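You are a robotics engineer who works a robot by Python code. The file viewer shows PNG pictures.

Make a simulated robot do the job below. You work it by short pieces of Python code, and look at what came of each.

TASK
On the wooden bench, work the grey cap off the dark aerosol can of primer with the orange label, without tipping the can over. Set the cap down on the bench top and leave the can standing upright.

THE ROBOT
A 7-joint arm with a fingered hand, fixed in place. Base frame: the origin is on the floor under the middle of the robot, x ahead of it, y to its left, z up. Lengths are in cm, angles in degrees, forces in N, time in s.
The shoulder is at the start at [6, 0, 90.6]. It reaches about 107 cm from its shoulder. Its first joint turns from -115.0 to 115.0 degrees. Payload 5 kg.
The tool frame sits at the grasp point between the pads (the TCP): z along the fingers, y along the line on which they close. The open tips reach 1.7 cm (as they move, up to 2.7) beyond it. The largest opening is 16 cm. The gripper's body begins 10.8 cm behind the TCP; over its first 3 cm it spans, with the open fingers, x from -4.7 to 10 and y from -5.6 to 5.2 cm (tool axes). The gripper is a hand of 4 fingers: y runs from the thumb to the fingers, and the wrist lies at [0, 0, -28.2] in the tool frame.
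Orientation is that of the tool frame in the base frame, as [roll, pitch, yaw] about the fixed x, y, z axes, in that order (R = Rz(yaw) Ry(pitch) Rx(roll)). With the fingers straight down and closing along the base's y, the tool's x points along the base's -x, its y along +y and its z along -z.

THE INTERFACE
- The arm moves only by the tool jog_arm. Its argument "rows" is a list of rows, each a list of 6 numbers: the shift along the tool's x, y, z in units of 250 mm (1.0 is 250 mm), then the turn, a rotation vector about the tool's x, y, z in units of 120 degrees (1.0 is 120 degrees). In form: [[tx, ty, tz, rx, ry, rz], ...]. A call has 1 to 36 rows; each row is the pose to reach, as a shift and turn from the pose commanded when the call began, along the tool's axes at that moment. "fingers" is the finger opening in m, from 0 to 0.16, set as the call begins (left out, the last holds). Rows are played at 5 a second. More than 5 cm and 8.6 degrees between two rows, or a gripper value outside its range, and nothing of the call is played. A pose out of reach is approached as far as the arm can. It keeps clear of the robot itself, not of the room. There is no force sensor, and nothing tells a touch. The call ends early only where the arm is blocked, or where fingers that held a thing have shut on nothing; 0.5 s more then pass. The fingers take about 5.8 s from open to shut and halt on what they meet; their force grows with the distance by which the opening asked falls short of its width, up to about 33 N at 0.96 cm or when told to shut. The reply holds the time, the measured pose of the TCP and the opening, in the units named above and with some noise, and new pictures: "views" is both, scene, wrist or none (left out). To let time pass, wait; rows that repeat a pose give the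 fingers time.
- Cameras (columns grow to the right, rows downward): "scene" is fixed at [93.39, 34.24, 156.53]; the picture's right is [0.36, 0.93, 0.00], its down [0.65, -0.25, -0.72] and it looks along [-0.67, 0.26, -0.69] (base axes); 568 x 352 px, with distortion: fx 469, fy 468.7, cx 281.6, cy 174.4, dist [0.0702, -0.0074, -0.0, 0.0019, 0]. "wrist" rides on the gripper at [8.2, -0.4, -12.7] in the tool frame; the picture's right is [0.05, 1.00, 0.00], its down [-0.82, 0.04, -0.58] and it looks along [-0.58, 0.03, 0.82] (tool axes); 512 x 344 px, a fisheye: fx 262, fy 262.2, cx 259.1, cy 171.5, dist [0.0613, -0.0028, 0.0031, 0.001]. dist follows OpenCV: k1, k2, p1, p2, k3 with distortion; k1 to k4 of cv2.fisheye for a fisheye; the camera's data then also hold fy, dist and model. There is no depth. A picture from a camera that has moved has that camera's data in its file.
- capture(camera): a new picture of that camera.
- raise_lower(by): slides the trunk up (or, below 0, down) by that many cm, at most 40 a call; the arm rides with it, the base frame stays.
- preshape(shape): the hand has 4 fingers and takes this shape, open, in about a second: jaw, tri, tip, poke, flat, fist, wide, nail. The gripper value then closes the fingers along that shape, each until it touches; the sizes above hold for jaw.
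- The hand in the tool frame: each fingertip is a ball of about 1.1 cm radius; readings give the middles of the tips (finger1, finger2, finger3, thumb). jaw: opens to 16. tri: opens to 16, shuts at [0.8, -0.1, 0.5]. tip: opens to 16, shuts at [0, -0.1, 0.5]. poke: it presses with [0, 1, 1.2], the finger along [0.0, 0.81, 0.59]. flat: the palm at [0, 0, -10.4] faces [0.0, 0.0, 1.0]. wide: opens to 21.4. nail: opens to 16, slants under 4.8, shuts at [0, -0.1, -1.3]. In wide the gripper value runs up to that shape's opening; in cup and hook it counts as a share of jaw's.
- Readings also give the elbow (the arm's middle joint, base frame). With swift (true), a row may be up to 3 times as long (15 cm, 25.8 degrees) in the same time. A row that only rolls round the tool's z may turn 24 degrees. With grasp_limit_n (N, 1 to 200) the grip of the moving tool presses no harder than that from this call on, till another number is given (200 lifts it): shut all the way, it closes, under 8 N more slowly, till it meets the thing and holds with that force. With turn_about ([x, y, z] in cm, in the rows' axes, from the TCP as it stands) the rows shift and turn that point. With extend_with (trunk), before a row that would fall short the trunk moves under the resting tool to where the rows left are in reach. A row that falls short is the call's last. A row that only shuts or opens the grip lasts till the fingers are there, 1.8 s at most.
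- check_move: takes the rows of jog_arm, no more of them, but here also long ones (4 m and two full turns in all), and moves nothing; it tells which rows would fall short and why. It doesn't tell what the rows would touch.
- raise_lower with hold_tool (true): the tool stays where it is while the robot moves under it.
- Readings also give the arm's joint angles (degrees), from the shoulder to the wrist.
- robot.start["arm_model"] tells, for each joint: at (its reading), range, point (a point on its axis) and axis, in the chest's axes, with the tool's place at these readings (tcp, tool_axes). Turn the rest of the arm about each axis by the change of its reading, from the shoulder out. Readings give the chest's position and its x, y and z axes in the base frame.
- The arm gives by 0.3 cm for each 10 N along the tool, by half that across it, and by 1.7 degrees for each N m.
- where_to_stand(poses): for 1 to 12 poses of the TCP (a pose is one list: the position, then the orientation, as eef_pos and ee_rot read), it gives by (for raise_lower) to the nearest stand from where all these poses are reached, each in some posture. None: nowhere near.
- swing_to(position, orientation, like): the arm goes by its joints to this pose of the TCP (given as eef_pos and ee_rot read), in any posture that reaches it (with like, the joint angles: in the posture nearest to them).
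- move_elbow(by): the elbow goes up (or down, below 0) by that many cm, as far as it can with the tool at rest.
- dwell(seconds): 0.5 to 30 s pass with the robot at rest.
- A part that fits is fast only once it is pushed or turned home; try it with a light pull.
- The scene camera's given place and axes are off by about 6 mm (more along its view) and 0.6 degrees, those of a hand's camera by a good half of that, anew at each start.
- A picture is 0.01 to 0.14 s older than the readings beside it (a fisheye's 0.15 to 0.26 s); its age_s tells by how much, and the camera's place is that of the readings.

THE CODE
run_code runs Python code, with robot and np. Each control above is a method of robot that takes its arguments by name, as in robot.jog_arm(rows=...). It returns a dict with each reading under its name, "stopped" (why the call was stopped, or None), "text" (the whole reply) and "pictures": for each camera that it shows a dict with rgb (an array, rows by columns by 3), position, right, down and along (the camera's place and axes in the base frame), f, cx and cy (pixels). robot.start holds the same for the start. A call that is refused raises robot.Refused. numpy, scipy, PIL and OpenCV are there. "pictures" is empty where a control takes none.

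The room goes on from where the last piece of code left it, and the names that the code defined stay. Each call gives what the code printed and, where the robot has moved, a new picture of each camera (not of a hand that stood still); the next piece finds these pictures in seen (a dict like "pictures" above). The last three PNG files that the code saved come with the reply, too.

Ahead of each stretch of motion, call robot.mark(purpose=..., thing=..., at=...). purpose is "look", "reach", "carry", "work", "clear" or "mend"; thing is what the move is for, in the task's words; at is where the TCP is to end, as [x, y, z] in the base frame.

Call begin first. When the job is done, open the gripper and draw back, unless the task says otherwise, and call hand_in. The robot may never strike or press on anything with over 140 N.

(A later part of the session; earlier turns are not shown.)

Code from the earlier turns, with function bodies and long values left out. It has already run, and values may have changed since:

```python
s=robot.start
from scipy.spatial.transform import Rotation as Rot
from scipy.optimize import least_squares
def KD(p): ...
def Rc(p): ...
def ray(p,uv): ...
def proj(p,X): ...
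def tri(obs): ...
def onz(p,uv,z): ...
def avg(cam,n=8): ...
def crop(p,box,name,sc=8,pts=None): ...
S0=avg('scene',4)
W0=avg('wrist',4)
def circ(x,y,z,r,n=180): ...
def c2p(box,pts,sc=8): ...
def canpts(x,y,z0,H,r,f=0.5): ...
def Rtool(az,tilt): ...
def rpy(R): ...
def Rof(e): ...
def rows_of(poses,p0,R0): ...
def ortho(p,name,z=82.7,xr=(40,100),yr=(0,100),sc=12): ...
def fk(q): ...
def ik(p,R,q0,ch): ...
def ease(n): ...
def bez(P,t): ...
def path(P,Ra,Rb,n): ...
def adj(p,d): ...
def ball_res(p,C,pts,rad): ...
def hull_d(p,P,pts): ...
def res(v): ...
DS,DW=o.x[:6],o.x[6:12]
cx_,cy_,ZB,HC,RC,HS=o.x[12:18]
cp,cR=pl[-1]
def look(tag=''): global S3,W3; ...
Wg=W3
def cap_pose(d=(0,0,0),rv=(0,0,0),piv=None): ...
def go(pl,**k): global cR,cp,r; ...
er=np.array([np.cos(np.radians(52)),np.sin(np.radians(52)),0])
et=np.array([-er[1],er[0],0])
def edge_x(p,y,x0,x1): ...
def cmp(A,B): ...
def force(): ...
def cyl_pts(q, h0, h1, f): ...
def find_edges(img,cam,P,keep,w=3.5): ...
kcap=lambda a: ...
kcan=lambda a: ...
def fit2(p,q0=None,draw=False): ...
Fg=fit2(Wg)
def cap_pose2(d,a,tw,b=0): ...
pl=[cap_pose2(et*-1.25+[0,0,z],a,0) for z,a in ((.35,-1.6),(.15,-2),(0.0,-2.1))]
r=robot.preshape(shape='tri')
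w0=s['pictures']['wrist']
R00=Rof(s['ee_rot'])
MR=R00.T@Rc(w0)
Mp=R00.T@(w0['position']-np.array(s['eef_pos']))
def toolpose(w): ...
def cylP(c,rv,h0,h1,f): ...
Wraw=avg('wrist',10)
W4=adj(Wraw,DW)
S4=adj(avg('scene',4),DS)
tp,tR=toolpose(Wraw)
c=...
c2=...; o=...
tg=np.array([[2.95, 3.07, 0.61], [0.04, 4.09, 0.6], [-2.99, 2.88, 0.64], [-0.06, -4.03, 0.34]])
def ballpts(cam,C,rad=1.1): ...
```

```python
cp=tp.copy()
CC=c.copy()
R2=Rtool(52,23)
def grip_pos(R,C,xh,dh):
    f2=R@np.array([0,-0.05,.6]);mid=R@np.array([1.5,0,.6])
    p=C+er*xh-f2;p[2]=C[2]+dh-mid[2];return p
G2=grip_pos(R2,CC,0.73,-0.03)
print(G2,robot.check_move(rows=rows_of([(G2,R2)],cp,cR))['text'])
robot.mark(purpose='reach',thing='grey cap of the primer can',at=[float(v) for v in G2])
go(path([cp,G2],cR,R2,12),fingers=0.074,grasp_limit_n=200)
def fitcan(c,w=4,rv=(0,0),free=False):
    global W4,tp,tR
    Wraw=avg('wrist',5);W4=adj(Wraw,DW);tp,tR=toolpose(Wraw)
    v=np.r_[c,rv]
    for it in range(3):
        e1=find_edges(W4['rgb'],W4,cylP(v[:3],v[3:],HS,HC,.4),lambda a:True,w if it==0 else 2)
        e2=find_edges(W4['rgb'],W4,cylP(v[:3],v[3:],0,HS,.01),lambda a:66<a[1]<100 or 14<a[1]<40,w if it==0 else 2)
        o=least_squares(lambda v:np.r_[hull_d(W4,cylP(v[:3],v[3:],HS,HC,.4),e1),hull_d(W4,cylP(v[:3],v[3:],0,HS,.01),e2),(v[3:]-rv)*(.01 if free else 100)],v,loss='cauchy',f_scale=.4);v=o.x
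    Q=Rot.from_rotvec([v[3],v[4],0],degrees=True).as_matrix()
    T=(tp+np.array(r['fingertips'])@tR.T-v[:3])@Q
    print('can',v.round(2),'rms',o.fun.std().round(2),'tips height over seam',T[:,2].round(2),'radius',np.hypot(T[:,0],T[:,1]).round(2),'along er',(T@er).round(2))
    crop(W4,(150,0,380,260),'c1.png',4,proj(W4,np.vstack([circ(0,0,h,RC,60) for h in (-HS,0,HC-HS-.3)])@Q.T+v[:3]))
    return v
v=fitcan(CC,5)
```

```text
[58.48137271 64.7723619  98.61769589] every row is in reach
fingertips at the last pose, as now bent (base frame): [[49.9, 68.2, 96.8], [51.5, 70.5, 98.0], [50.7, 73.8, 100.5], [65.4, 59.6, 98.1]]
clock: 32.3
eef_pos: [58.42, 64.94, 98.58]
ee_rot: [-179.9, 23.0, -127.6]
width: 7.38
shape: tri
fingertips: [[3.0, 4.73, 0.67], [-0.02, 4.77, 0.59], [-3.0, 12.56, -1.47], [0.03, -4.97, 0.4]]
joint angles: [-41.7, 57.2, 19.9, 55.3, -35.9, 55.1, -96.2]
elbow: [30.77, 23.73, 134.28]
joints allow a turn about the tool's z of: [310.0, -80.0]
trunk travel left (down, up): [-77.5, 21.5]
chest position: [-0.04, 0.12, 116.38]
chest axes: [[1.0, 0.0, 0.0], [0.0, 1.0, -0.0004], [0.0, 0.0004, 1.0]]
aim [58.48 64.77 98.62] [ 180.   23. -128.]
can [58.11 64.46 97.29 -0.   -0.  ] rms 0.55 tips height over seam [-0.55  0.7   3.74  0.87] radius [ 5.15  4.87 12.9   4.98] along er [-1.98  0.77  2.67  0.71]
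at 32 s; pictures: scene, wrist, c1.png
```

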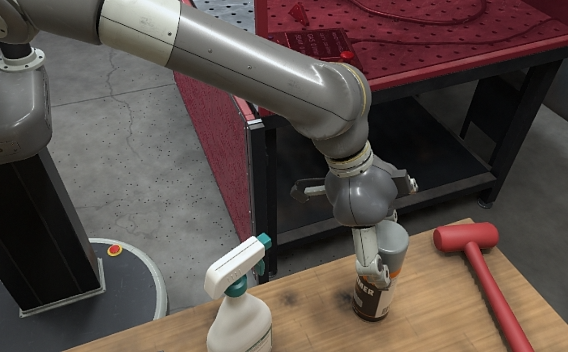

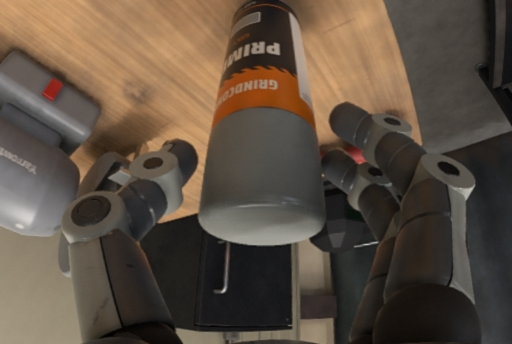

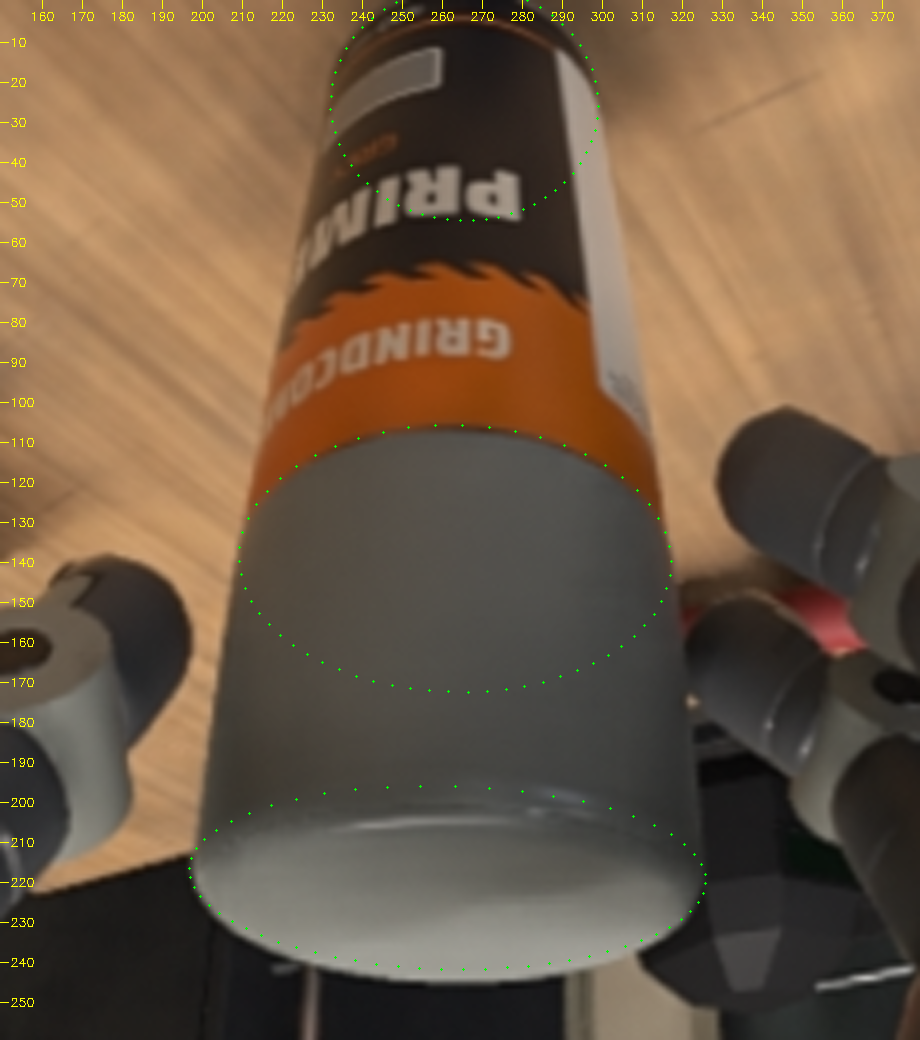

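```python
go([(cp,cR)],fingers=0.037);look()
v=fitcan(v[:3],4,free=True);force()
Wg2=W4;vg=v.copy();tpg,tRg=tp.copy(),tR.copy()
```

```text
clock: 33.6
eef_pos: [58.45, 64.92, 98.54]
ee_rot: [179.9, 22.9, -127.8]
width: 5.5
shape: tri
fingertips: [[3.02, 3.47, 0.55], [-0.02, 4.08, 0.58], [-3.01, 10.98, -0.39], [0.03, -4.06, 0.34]]
joint angles: [-41.5, 57.3, 20.0, 55.2, -35.7, 55.2, -96.3]
elbow: [30.8, 23.95, 134.6]
joints allow a turn about the tool's z of: [310.0, -80.0]
trunk travel left (down, up): [-77.5, 21.5]
chest position: [-0.03, 0.12, 116.38]
chest axes: [[1.0, 0.0, -0.0001], [0.0, 1.0, -0.0004], [0.0001, 0.0004, 1.0]]
aim [58.48 64.77 98.62] [ 180.   23. -128.]
can [58.03 64.38 97.39 -0.35 -0.33] rms 0.56 tips height over seam [-0.55  0.61  2.74  0.73] radius [ 3.97  4.17 11.43  4.14] along er [-1.93  0.88  3.23  0.79]
load in can weights: down-on-hand -0.13 0.46 side 5.24 0.15
at 34 s; pictures: scene, wrist, c2.png, c1.png
```

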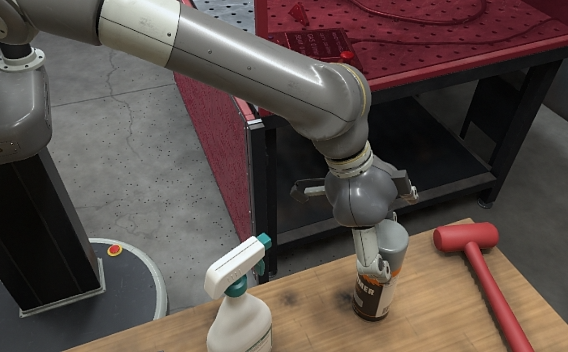

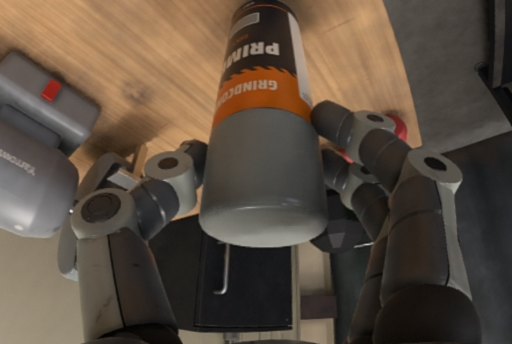

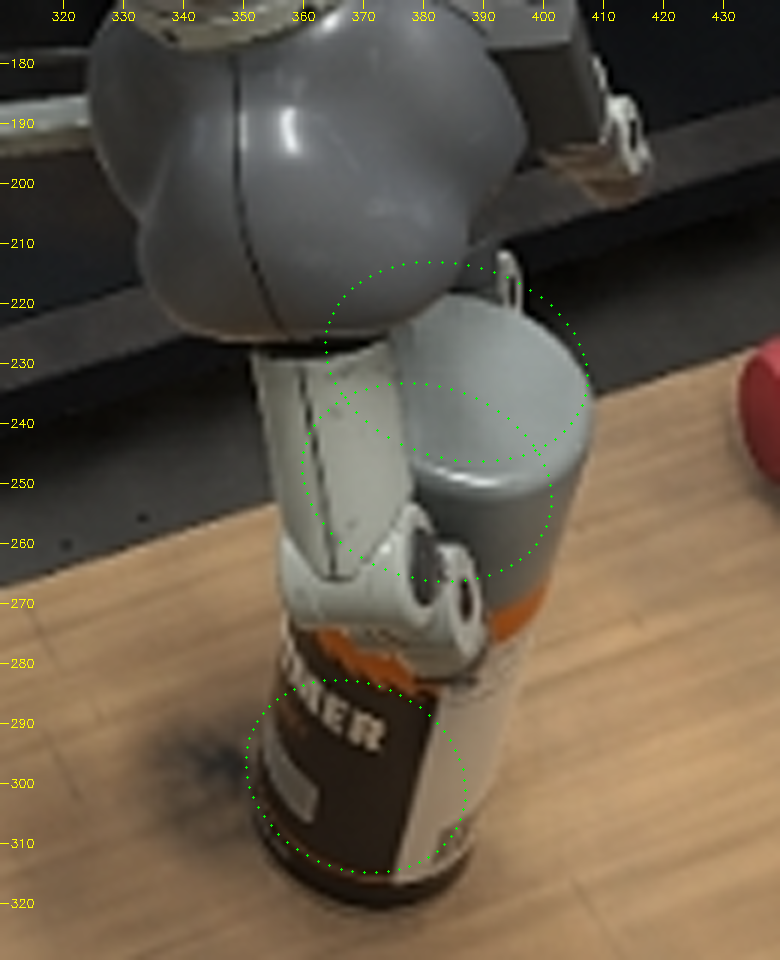

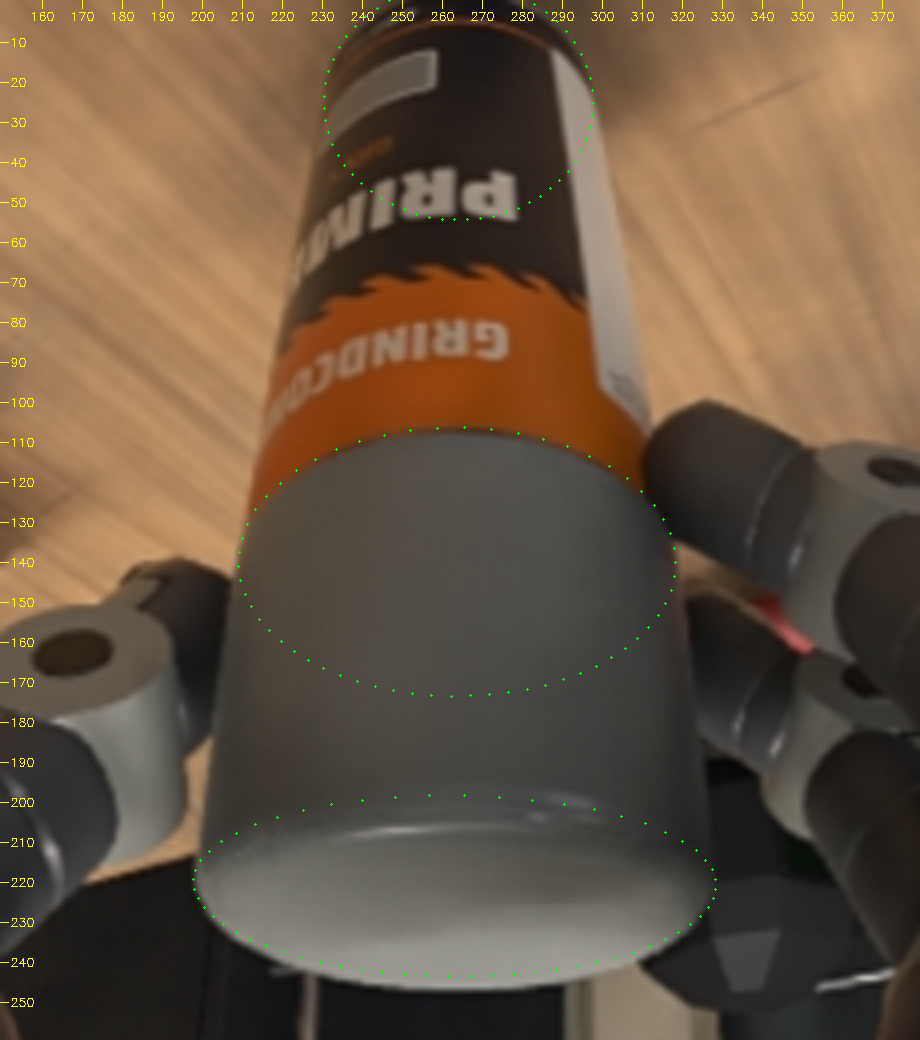

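```python
gp,gR=cp.copy(),cR.copy()
AX=np.array([58.2,64.3,97.45])-er*0.4
def cpose(dr,dt,dz,a,b,tw=0): return cap_pose2(er*dr+et*dt+[0,0,dz],a,tw,b)
pl=[cpose(0,0,-.2,0,-.5),cpose(0,0,-.4,-.3,-2)]+[cpose(.3*t,0,-.45,-2*t,-13*t) for t in np.linspace(.3,1,6)]
robot.mark(purpose='work',thing='grey cap of the primer can',at=[float(v) for v in pl[-1][0]])
go(pl);look();force()
```

```text
clock: 35.6
eef_pos: [58.13, 64.72, 98.77]
ee_rot: [-178.0, 36.0, -126.5]
width: 5.42
shape: tri
fingertips: [[2.94, 3.22, 0.54], [-0.03, 4.06, 0.68], [-3.01, 9.37, 0.52], [0.0, -3.86, 0.32]]
joint angles: [-41.9, 49.0, 15.6, 74.8, -35.7, 26.8, -77.7]
elbow: [28.99, 22.04, 138.8]
joints allow a turn about the tool's z of: [320.0, -110.0]
trunk travel left (down, up): [-77.5, 21.5]
chest position: [-0.07, -0.05, 116.43]
chest axes: [[1.0, 0.0, 0.0007], [0.0, 1.0, 0.0003], [-0.0007, -0.0003, 1.0]]
aim [58.45 64.81 98.35] [-177.5   36.  -126.8]
load in can weights: down-on-hand -3.43 -1.92 side 3.72 0.61
at 36 s; pictures: scene, wrist, c1.png, c2.png
```

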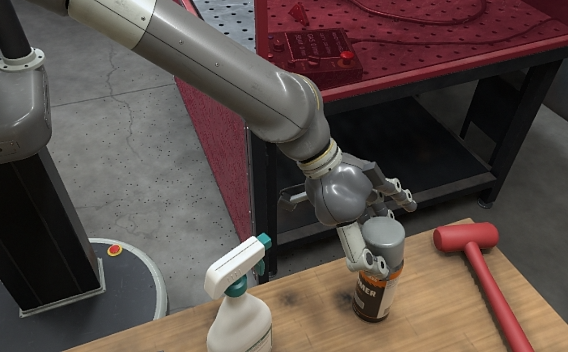

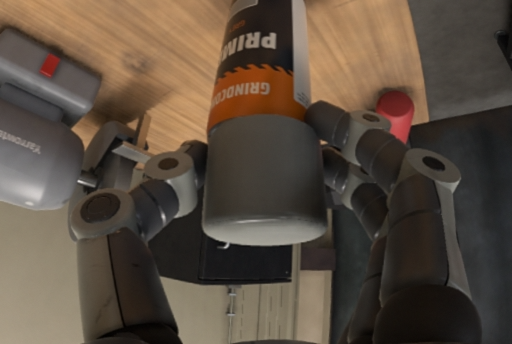

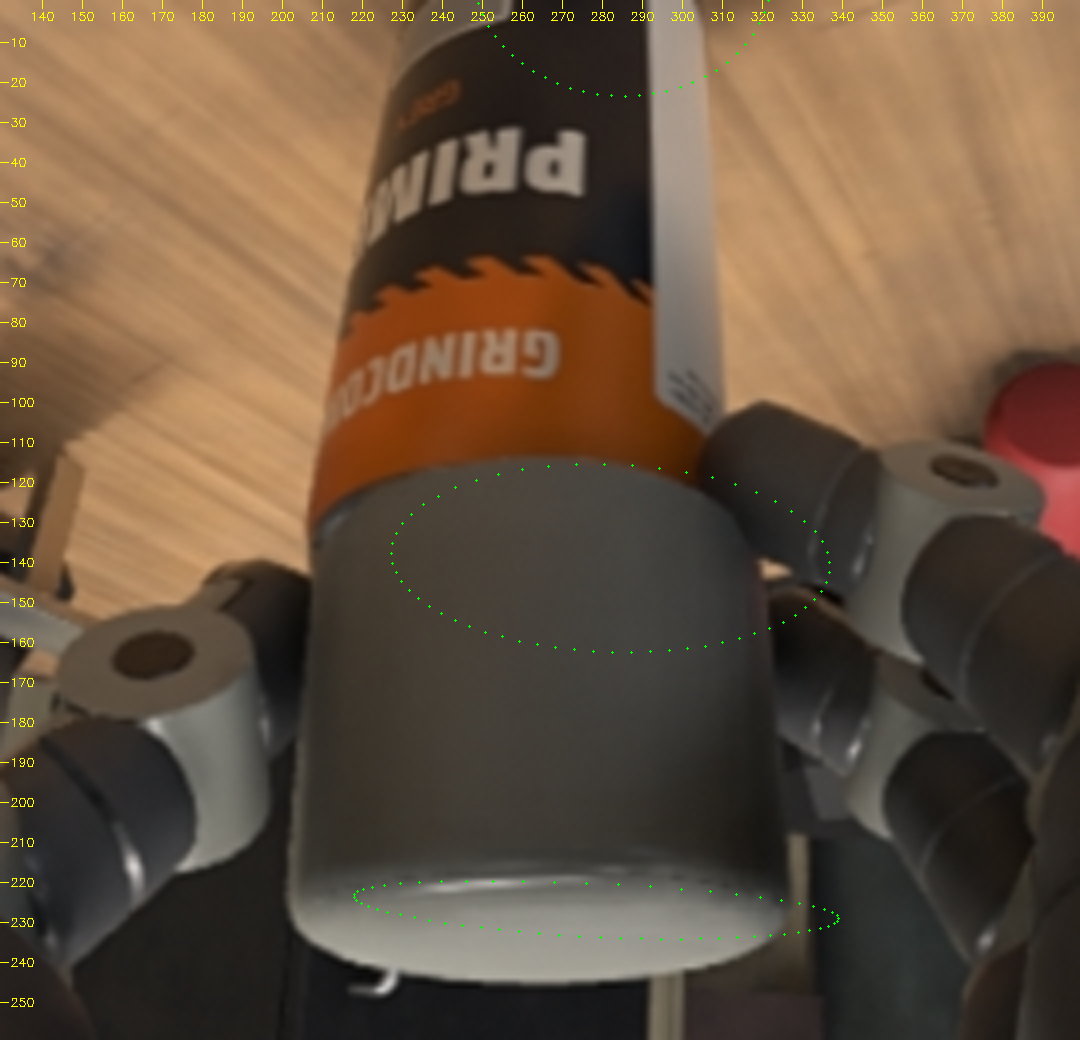

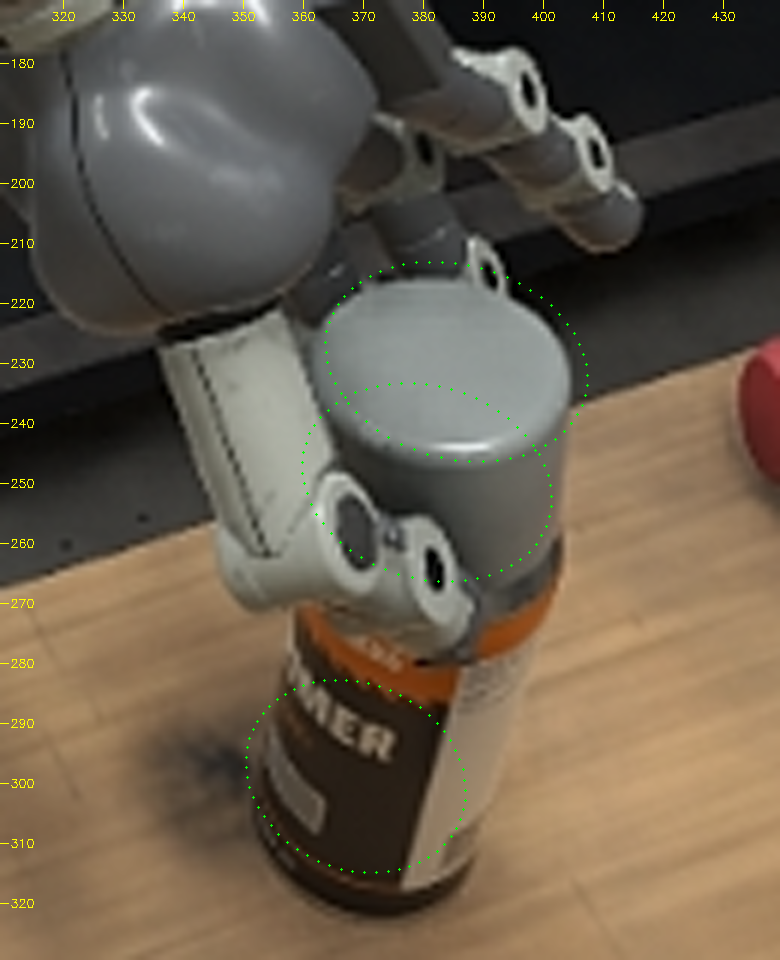

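```python
Wraw=avg('wrist',5);W5=adj(Wraw,DW);S5=adj(avg('scene',6),DS);tp,tR=toolpose(Wraw)
capw=c2p((130,0),[(312,560),(305,680),(297,780),(287,890),(310,935),(400,968),(540,984),(680,975),(760,948),(791,905),(782,780),(765,590),(740,520),(660,472),(560,457),(450,468),(370,500)],4)
canw=c2p((130,0),[(308,520),(335,350),(365,200),(400,25),(705,10),(715,200),(726,400)],4)
caps=c2p((310,170),[(440,277),(520,300),(565,355),(570,400),(562,520),(380,283),(330,320),(530,570),(490,592)],6)
cans=c2p((310,170),[(563,580),(535,690),(490,850),(450,898),(385,916),(310,895),(262,845),(258,780),(275,700),(293,615)],6)
oc=least_squares(lambda v:np.r_[hull_d(W5,cylP(v[:3],v[3:],HS,HC,.4),capw),hull_d(S5,cylP(v[:3],v[3:],HS,HC,.4),caps)],np.r_[CC,4,-4]);print('cap',oc.x.round(2),oc.fun.round(1))
on=least_squares(lambda v:np.r_[hull_d(W5,cylP(v[:3],v[3:],0,HS,.01),canw),hull_d(S5,cylP(v[:3],v[3:],0,HS,.01),cans),(v[2]-97.5)*10],np.r_[CC,0,0]);print('can',on.x.round(2),on.fun.round(1))
for nm,v in (('cap',oc.x),('can',on.x)):
    Q=Rot.from_rotvec([v[3],v[4],0],degrees=True).as_matrix()
    T=(tp+np.array(r['fingertips'])@tR.T-v[:3])@Q
    print(nm,'h',T[:,2].round(2),'radius',np.hypot(T[:,0],T[:,1]).round(2),'er',(T@er).round(2))
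crop(S5,(335,205,425,330),'c2.png',9)
```

```text
cap [58.   64.46 97.7   3.34 -6.14] [ 2.2  1.   0.5  0.4 -1.4 -0.6  0.6  0.9 -0.2  0.2  0.7  0.8  0.5  0.6
 -0.2 -0.6 -0.5  0.4  0.9  0.5  0.5  1.3  0.3 -1.1 -0.1 -0.4]
can [58.55 64.54 97.52  0.26 -0.24] [-0.   1.3  1.   0.7  0.5  0.9  1.5  0.7  1.4  1.6 -0.2 -0.7 -0.3  0.6
  0.4  0.1 -0.2  0.2]
cap h [-0.78  0.59  2.3   0.73] radius [3.64 4.11 9.9  3.98] er [-1.75  0.9   3.4   0.72]
can h [-0.92  0.67  2.38  1.17] radius [ 4.08  4.44 10.16  3.5 ] er [-2.05  0.44  2.76  0.22]
at 36 s; pictures: c2.png
```

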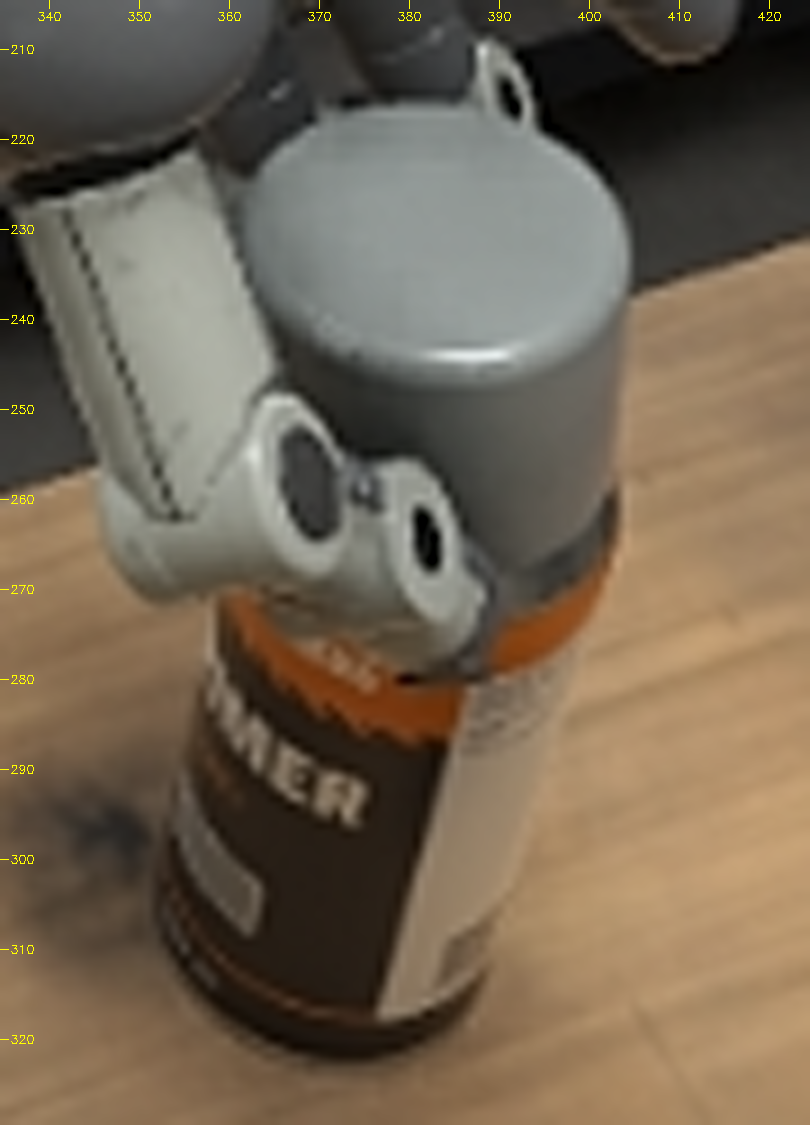

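```python
CC=np.array([58.5,64.5,97.45])
R3=Rtool(52,28)
G3=grip_pos(R3,CC,0.73,2.85)
up=np.array([0,0,1.])
pa=cp+up*.55
pl=[(cp+up*.3,cR),(cp+up*.48,cR),(pa,cR),(pa+up*.05,cR)]+path([pa+up*.05,G3],cR,R3,5)
robot.mark(purpose='reach',thing='grey cap of the primer can',at=[float(v) for v in G3])
go(pl,fingers=0.076);look()
v=fitcan(CC,5)
```

```text
clock: 37.7
eef_pos: [58.69, 64.94, 101.45]
ee_rot: [-179.9, 28.2, -127.8]
width: 7.65
shape: tri
fingertips: [[3.07, 4.93, 0.57], [-0.02, 4.96, 0.7], [-3.04, 12.5, -1.56], [0.01, -5.11, 0.41]]
joint angles: [-40.0, 52.1, 20.6, 62.4, -35.2, 46.8, -91.4]
elbow: [30.24, 22.08, 137.29]
joints allow a turn about the tool's z of: [310.0, -90.0]
trunk travel left (down, up): [-77.5, 21.5]
chest position: [-0.07, -0.08, 116.56]
chest axes: [[1.0, 0.0, -0.0002], [0.0, 1.0, -0.0004], [0.0002, 0.0004, 1.0]]
aim [ 58.74  64.88 101.53] [-180.   28. -128.]
can [58.6  64.57 97.6   0.   -0.  ] rms 0.55 tips height over seam [1.95 3.3  6.72 3.55] radius [ 5.32  5.05 12.76  5.13] along er [-1.97  0.81  2.37  0.68]
at 38 s; pictures: scene, wrist, c2.png, c1.png
```

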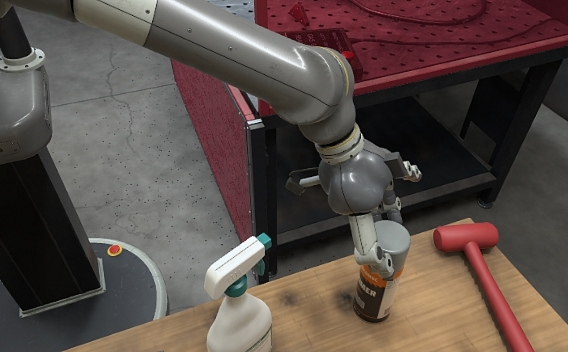

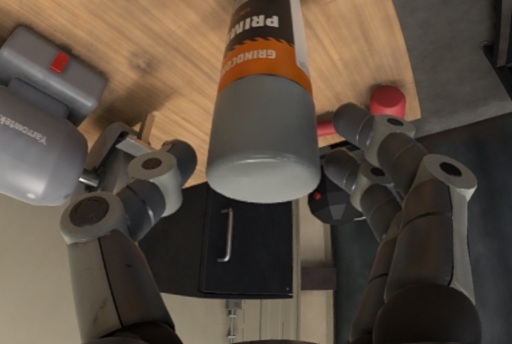

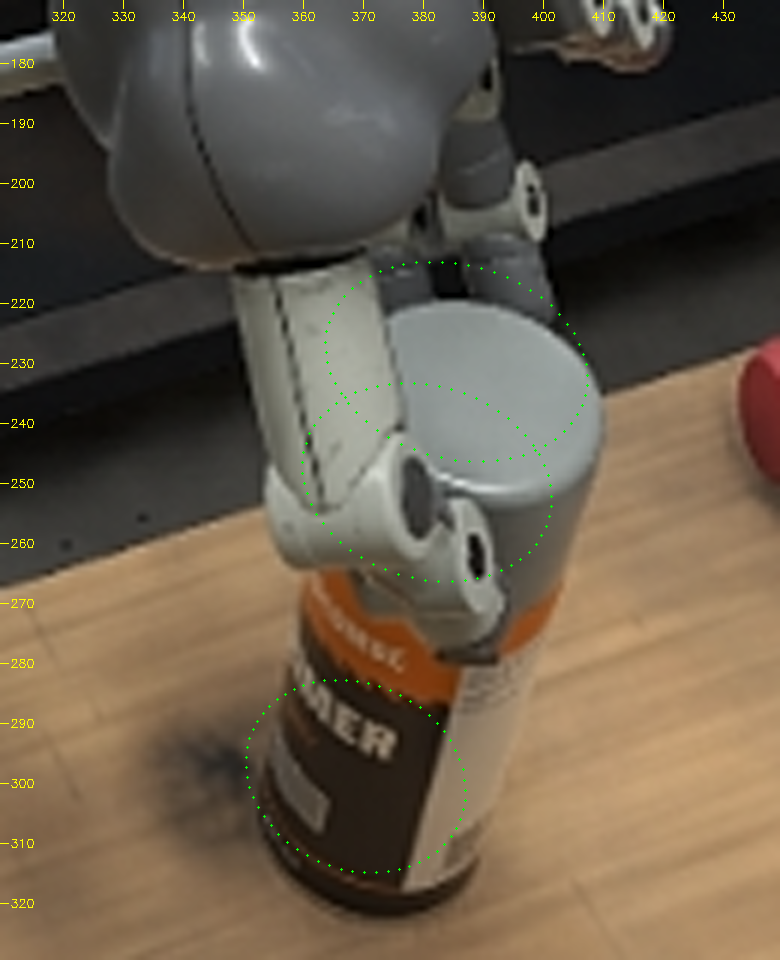

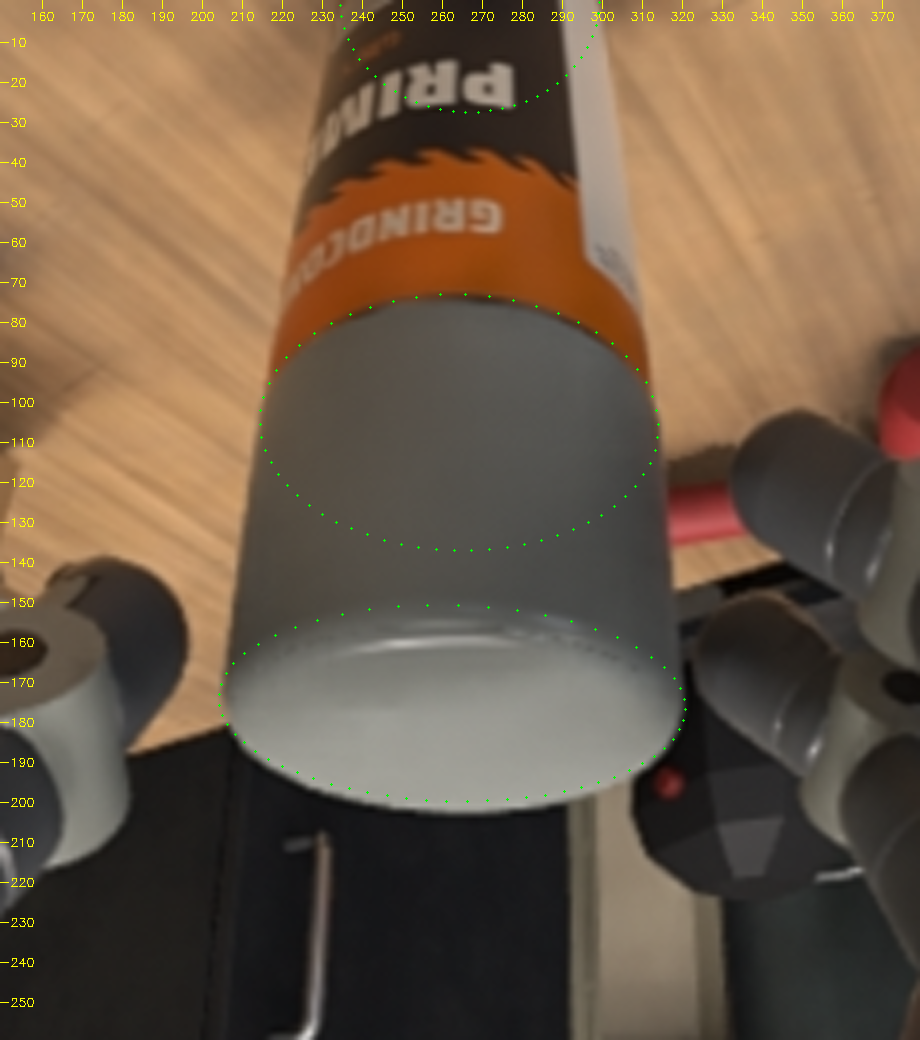

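```python
go([(cp,cR)],fingers=0.04,grasp_limit_n=10)
gp,gR=cp.copy(),cR.copy()
robot.mark(purpose='work',thing='grey cap of the primer can',at=[float(v) for v in gp+up*6.5])
go([(gp+up*z,gR) for z in (.3,.7,1.2)]);look();force()
```

```text
clock: 39.0
eef_pos: [58.69, 64.94, 101.48]
ee_rot: [-179.9, 28.3, -127.8]
width: 5.79
shape: tri
fingertips: [[2.99, 3.68, 0.61], [0.02, 4.19, 0.68], [-3.07, 11.13, -0.41], [-0.07, -4.14, 0.44]]
joint angles: [-40.0, 52.0, 20.6, 62.5, -35.2, 46.7, -91.3]
elbow: [30.49, 22.51, 137.2]
joints allow a turn about the tool's z of: [310.0, -90.0]
trunk travel left (down, up): [-77.5, 21.5]
chest position: [-0.08, -0.1, 116.56]
chest axes: [[1.0, 0.0, -0.0001], [0.0, 1.0, -0.0003], [0.0001, 0.0003, 1.0]]
aim [ 58.74  64.88 101.53] [-180.   28. -128.]
clock: 39.9
eef_pos: [58.43, 64.83, 102.75]
ee_rot: [-179.9, 28.5, -127.7]
width: 5.79
shape: tri
fingertips: [[2.99, 3.68, 0.61], [0.02, 4.19, 0.68], [-3.1, 9.56, 0.32], [-0.07, -4.14, 0.44]]
joint angles: [-40.0, 51.2, 20.8, 62.2, -35.2, 47.9, -91.9]
elbow: [30.05, 21.9, 137.83]
joints allow a turn about the tool's z of: [310.0, -90.0]
trunk travel left (down, up): [-77.5, 21.5]
chest position: [-0.09, -0.11, 116.57]
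chest axes: [[1.0, 0.0, 0.0], [0.0, 1.0, -0.0002], [0.0, 0.0002, 1.0]]
aim [ 58.74  64.88 102.73] [-180.   28. -128.]
load in can weights: down-on-hand -4.67 -0.04 side 3.28 0.05
at 40 s; pictures: scene, wrist, c1.png, c2.png
```

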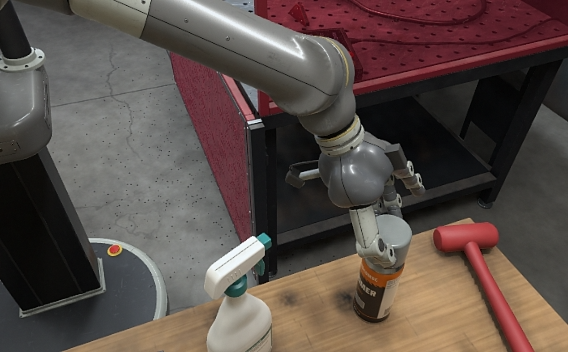

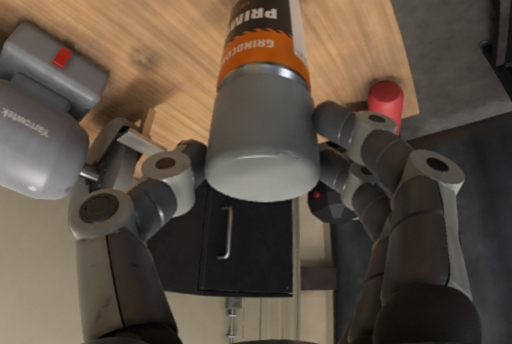

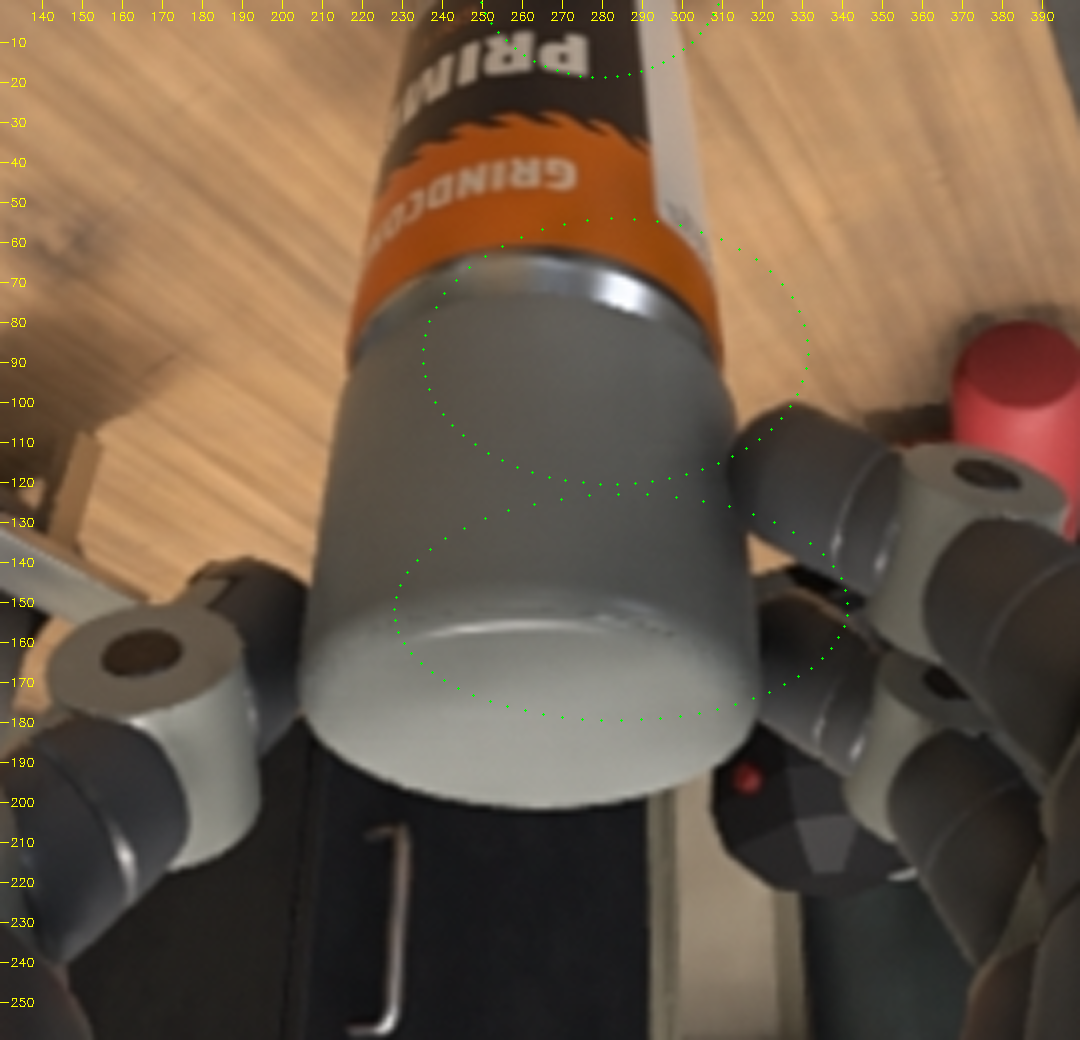

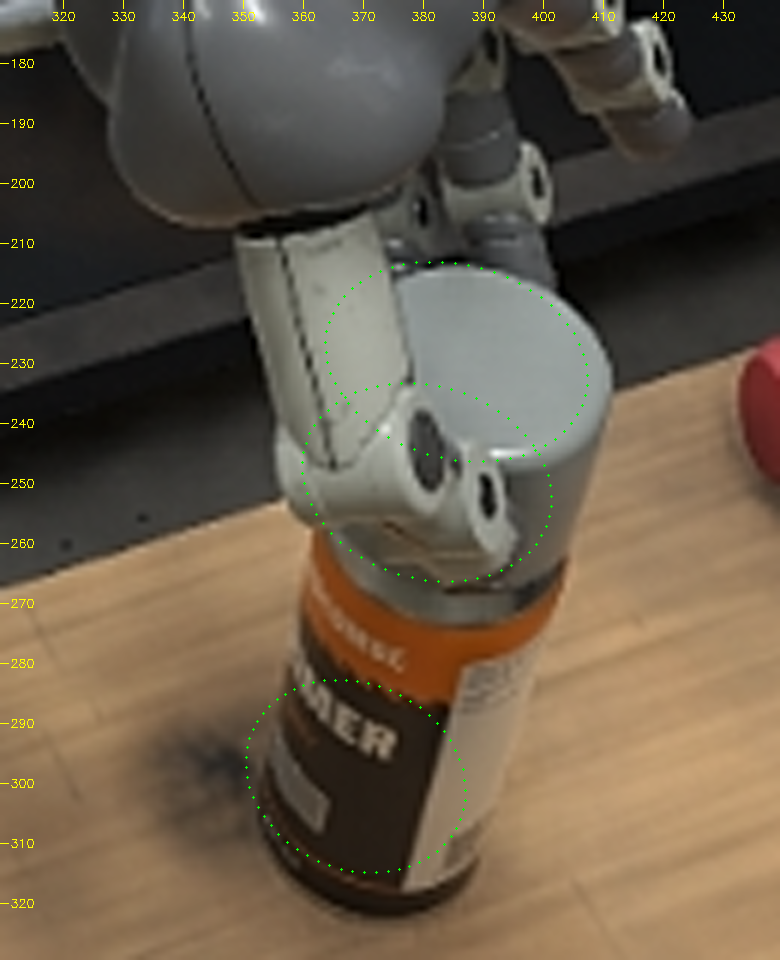

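```python
HP=[]
def seg(a,b,rad,n=5):
    for t in np.linspace(0,1,n): HP.append(np.r_[bez([a,b],t),rad])
seg([0,-5.3,.4],[0,-7,-2.5],1.4);seg([0,-7,-2.5],[0,-7.3,-5.5],1.8);seg([0,-7.3,-5.5],[0,-4,-11],1.8)
for x in (0,3): seg([x,5.2,.6],[x,7.2,-4],1.4);seg([x,7.2,-4],[x,4,-11],1.5)
seg([-3,12.5,-1.5],[-3,4,-11],1.6)
for x in(-2,2):
    for y in(-2.8,2.5): seg([x,y,-13],[x,y,-17],3.2,3)
seg([9,-2,-12.7],[9,1.5,-12.7],1.7,3);seg([0,0,-20],[0,0,-30],5.5)
HP=np.array(HP)
cap_t=gR.T@(CC-gp)
CP=np.c_[(np.vstack([circ(CC[0],CC[1],CC[2]+h,RC,24) for h in (0,2.5,5.2)])-gp)@gR,np.zeros(72)]
def dcyl(P,a,b,rad,z0,z1):
    a=np.array(a,float);b=np.array(b,float);t=np.clip((P[:,:2]-a)@(b-a)/max((b-a)@(b-a),1e-9),0,1)
    h=np.linalg.norm(P[:,:2]-a-t[:,None]*(b-a),axis=1)-rad;v=np.maximum(z0-P[:,2],P[:,2]-z1)
    return np.hypot(np.maximum(h,0),np.maximum(v,0))+np.minimum(np.maximum(h,v),0)
def clear(p,R,cap=True):
    A=np.vstack([HP,CP]) if cap else HP;P=p+A[:,:3]@R.T
    dc=np.minimum(dcyl(P,CC[:2],CC[:2],3.25,80,99.5),dcyl(P,CC[:2],CC[:2],1.7,80,102.5))
    ds=np.minimum(dcyl(P,(59.9,38.6),(58.7,43.6),3.3,80,99),dcyl(P,(60,37),(57.4,45.6),1.6,99,111))
    return round((dc-A[:,3]).min(),1),round((ds-A[:,3]).min(),1)
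def place(x,y,az,dz=0):
    R=Rtool(az,28);return np.array([x,y,ZB+dz])-R@cap_t,R
for x,y in [(53,55),(53,56),(53,57),(54,56),(52.5,57)]:
    print(x,y,[(az,clear(*place(x,y,az)),clear(*place(x,y,az,9)),clear(*place(x,y,az,15))) for az in (42,52)])
Sa,Wa=adj(S0,DS),adj(W0,DW)
print('trigger',tri([(Sa,np.array([262,274.])),(Wa,np.array([313.5,197.]))]))
print('edge',onz(Sa,(300,274),ZB),onz(Wa,(350,91),ZB),'spray foot',onz(Wa,(300,131),ZB),onz(Wa,(280,128),ZB))
v=fitcan.__name__
Wraw=avg('wrist',5);W5=adj(Wraw,DW);tp,tR=toolpose(Wraw)
v=np.r_[CC+[0,0,1.3],0,0]
for it in range(3):
    e=find_edges(W5['rgb'],W5,cylP(v[:3],v[3:],HS,HC,.4),lambda a:True,3 if it==0 else 2)
    v=least_squares(lambda v:hull_d(W5,cylP(v[:3],v[3:],HS,HC,.4),e),v,loss='cauchy',f_scale=.4).x
print('cap now',v.round(2),'in tool',(tR.T@(v[:3]-tp)).round(2),'planned',cap_t.round(2))
```

```text
53 55 [(42, (np.float64(4.5), np.float64(0.1)), (np.float64(4.5), np.float64(-0.6)), (np.float64(4.5), np.float64(-0.6))), (52, (np.float64(4.5), np.float64(0.3)), (np.float64(4.5), np.float64(-0.1)), (np.float64(4.5), np.float64(-0.1)))]
53 56 [(42, (np.float64(3.7), np.float64(1.0)), (np.float64(3.7), np.float64(0.4)), (np.float64(3.7), np.float64(0.4))), (52, (np.float64(3.7), np.float64(1.3)), (np.float64(3.7), np.float64(0.9)), (np.float64(3.7), np.float64(0.9)))]
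53 57 [(42, (np.float64(2.9), np.float64(1.9)), (np.float64(2.9), np.float64(1.3)), (np.float64(2.9), np.float64(1.3))), (52, (np.float64(2.9), np.float64(2.3)), (np.float64(2.9), np.float64(1.9)), (np.float64(2.9), np.float64(1.9)))]
54 56 [(42, (np.float64(3.2), np.float64(0.7)), (np.float64(3.2), np.float64(0.2)), (np.float64(3.2), np.float64(0.2))), (52, (np.float64(3.2), np.float64(1.2)), (np.float64(3.2), np.float64(0.9)), (np.float64(3.2), np.float64(0.9)))]
52.5 57 [(42, (np.float64(3.1), np.float64(2.1)), (np.float64(3.1), np.float64(1.5)), (np.float64(3.1), np.float64(1.5))), (52, (np.float64(3.2), np.float64(2.4)), (np.float64(3.2), np.float64(1.9)), (np.float64(3.2), np.float64(1.9)))]
trigger (array([ 58.06711079,  44.906557  , 102.24305076]), [array([-1. ,  0.6]), array([1. , 0.1])])
edge [48.15922361 55.50719294 83.15326686] [46.99803094 53.77607467 83.15326686] spray foot [56.61877629 44.88756618 83.15326686] [56.19400776 40.63966917 83.15326686]
cap now [58.4  64.52 98.73  0.39 -0.63] in tool [ 2.28 -0.08  3.33] planned [ 2.31 -0.05  3.4 ]
at 40 s; pictures: none, as the robot has not moved
```

```python
best=[]
for x in np.arange(53,70,1.):
    for y in np.arange(52,62,.5):
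        for az in range(10,85,6):
            m=min(min(clear(*place(x,y,az,dz))) for dz in (0,6,12,17))
            best.append((m,x,y,az))
best.sort(reverse=True)
print(np.array(best[:6]));print(np.array([b for b in best if b[1]<56][:8]))
```

```text
[[ 2.4 53.  57.5 58. ]
 [ 2.4 53.  57.5 52. ]
 [ 2.3 53.  57.5 22. ]
 [ 2.2 53.  57.  58. ]
 [ 2.1 53.  58.  58. ]
 [ 2.1 53.  58.  52. ]]
[[ 2.4 53.  57.5 58. ]
 [ 2.4 53.  57.5 52. ]
 [ 2.3 53.  57.5 22. ]
 [ 2.2 53.  57.  58. ]
 [ 2.1 53.  58.  58. ]
 [ 2.1 53.  58.  52. ]
 [ 2.1 53.  58.  46. ]
 [ 2.1 53.  58.  40. ]]
at 40 s; pictures: none, as the robot has not moved
```

```python
a=np.array([58.55,64.55]);b=np.array([53.,57.5])
way=[(0,16.6),(0,18.0),(0,19.4),(.04,20.4),(.2,21),(.45,21),(.7,20.6),(.9,19.6),(.99,17.8),(1,15.4),(1,12.6),(1,9.8),(1,7.2),(1,4.9),(1,3),(1,1.6),(1,.7),(1,.2),(1,-.1)]
pl=[place(*(a+(b-a)*t),52+2*t,dz) for t,dz in way]
print([tuple(map(float,clear(p,R))) for p,R in pl])
c=robot.check_move(rows=rows_of(pl,cp,cR));print(c['text'])
if c['text'].startswith('every'):
    robot.mark(purpose='carry',thing='grey cap',at=[float(v) for v in pl[-1][0]])
    go(pl);force()
    S6=adj(avg('scene',4),DS);W6=adj(avg('wrist',4),DW)
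    P=np.vstack([circ(53,57.5,ZB+h,RC,60) for h in (0,4.95)])
    crop(S6,(240,200,430,350),'c2.png',6,proj(S6,P));crop(W6,(130,0,400,260),'c1.png',4,proj(W6,P))
```

```text
[(0.3, 5.8), (1.4, 5.9), (1.4, 6.2), (1.6, 6.5), (1.7, 6.6), (1.7, 6.7), (1.8, 5.0), (3.1, 3.3), (2.8, 2.6), (2.5, 2.5), (2.5, 2.5), (2.5, 2.5), (2.5, 2.5), (2.5, 2.6), (2.5, 2.9), (2.5, 2.9), (2.5, 2.9), (2.5, 2.9), (2.5, 2.9)]
every row is in reach
fingertips at the last pose, as now bent (base frame): [[48.8, 58.2, 85.2], [49.9, 60.6, 86.6], [47.0, 65.8, 88.2], [56.6, 55.7, 86.8]]
clock: 44.1
eef_pos: [53.3, 57.87, 87.23]
ee_rot: [-179.8, 28.3, -125.8]
width: 5.79
shape: tri
fingertips: [[2.99, 3.68, 0.61], [0.02, 4.19, 0.68], [-3.1, 9.56, 0.32], [-0.07, -4.14, 0.44]]
joint angles: [-40.4, 50.8, 13.8, 88.1, -32.6, 17.7, -76.5]
elbow: [30.18, 21.55, 137.96]
joints allow a turn about the tool's z of: [330.0, -120.0]
trunk travel left (down, up): [-77.5, 21.5]
chest position: [-0.07, 0.07, 116.64]
chest axes: [[1.0, 0.0, -0.0002], [0.0, 1.0, -0.0003], [0.0002, 0.0003, 1.0]]
aim [53.22 57.89 87.14] [-180.   28. -126.]
load in can weights: down-on-hand -1.46 0.42 side 5.26 -0.16
at 44 s; pictures: scene, wrist, c2.png, c1.png
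```

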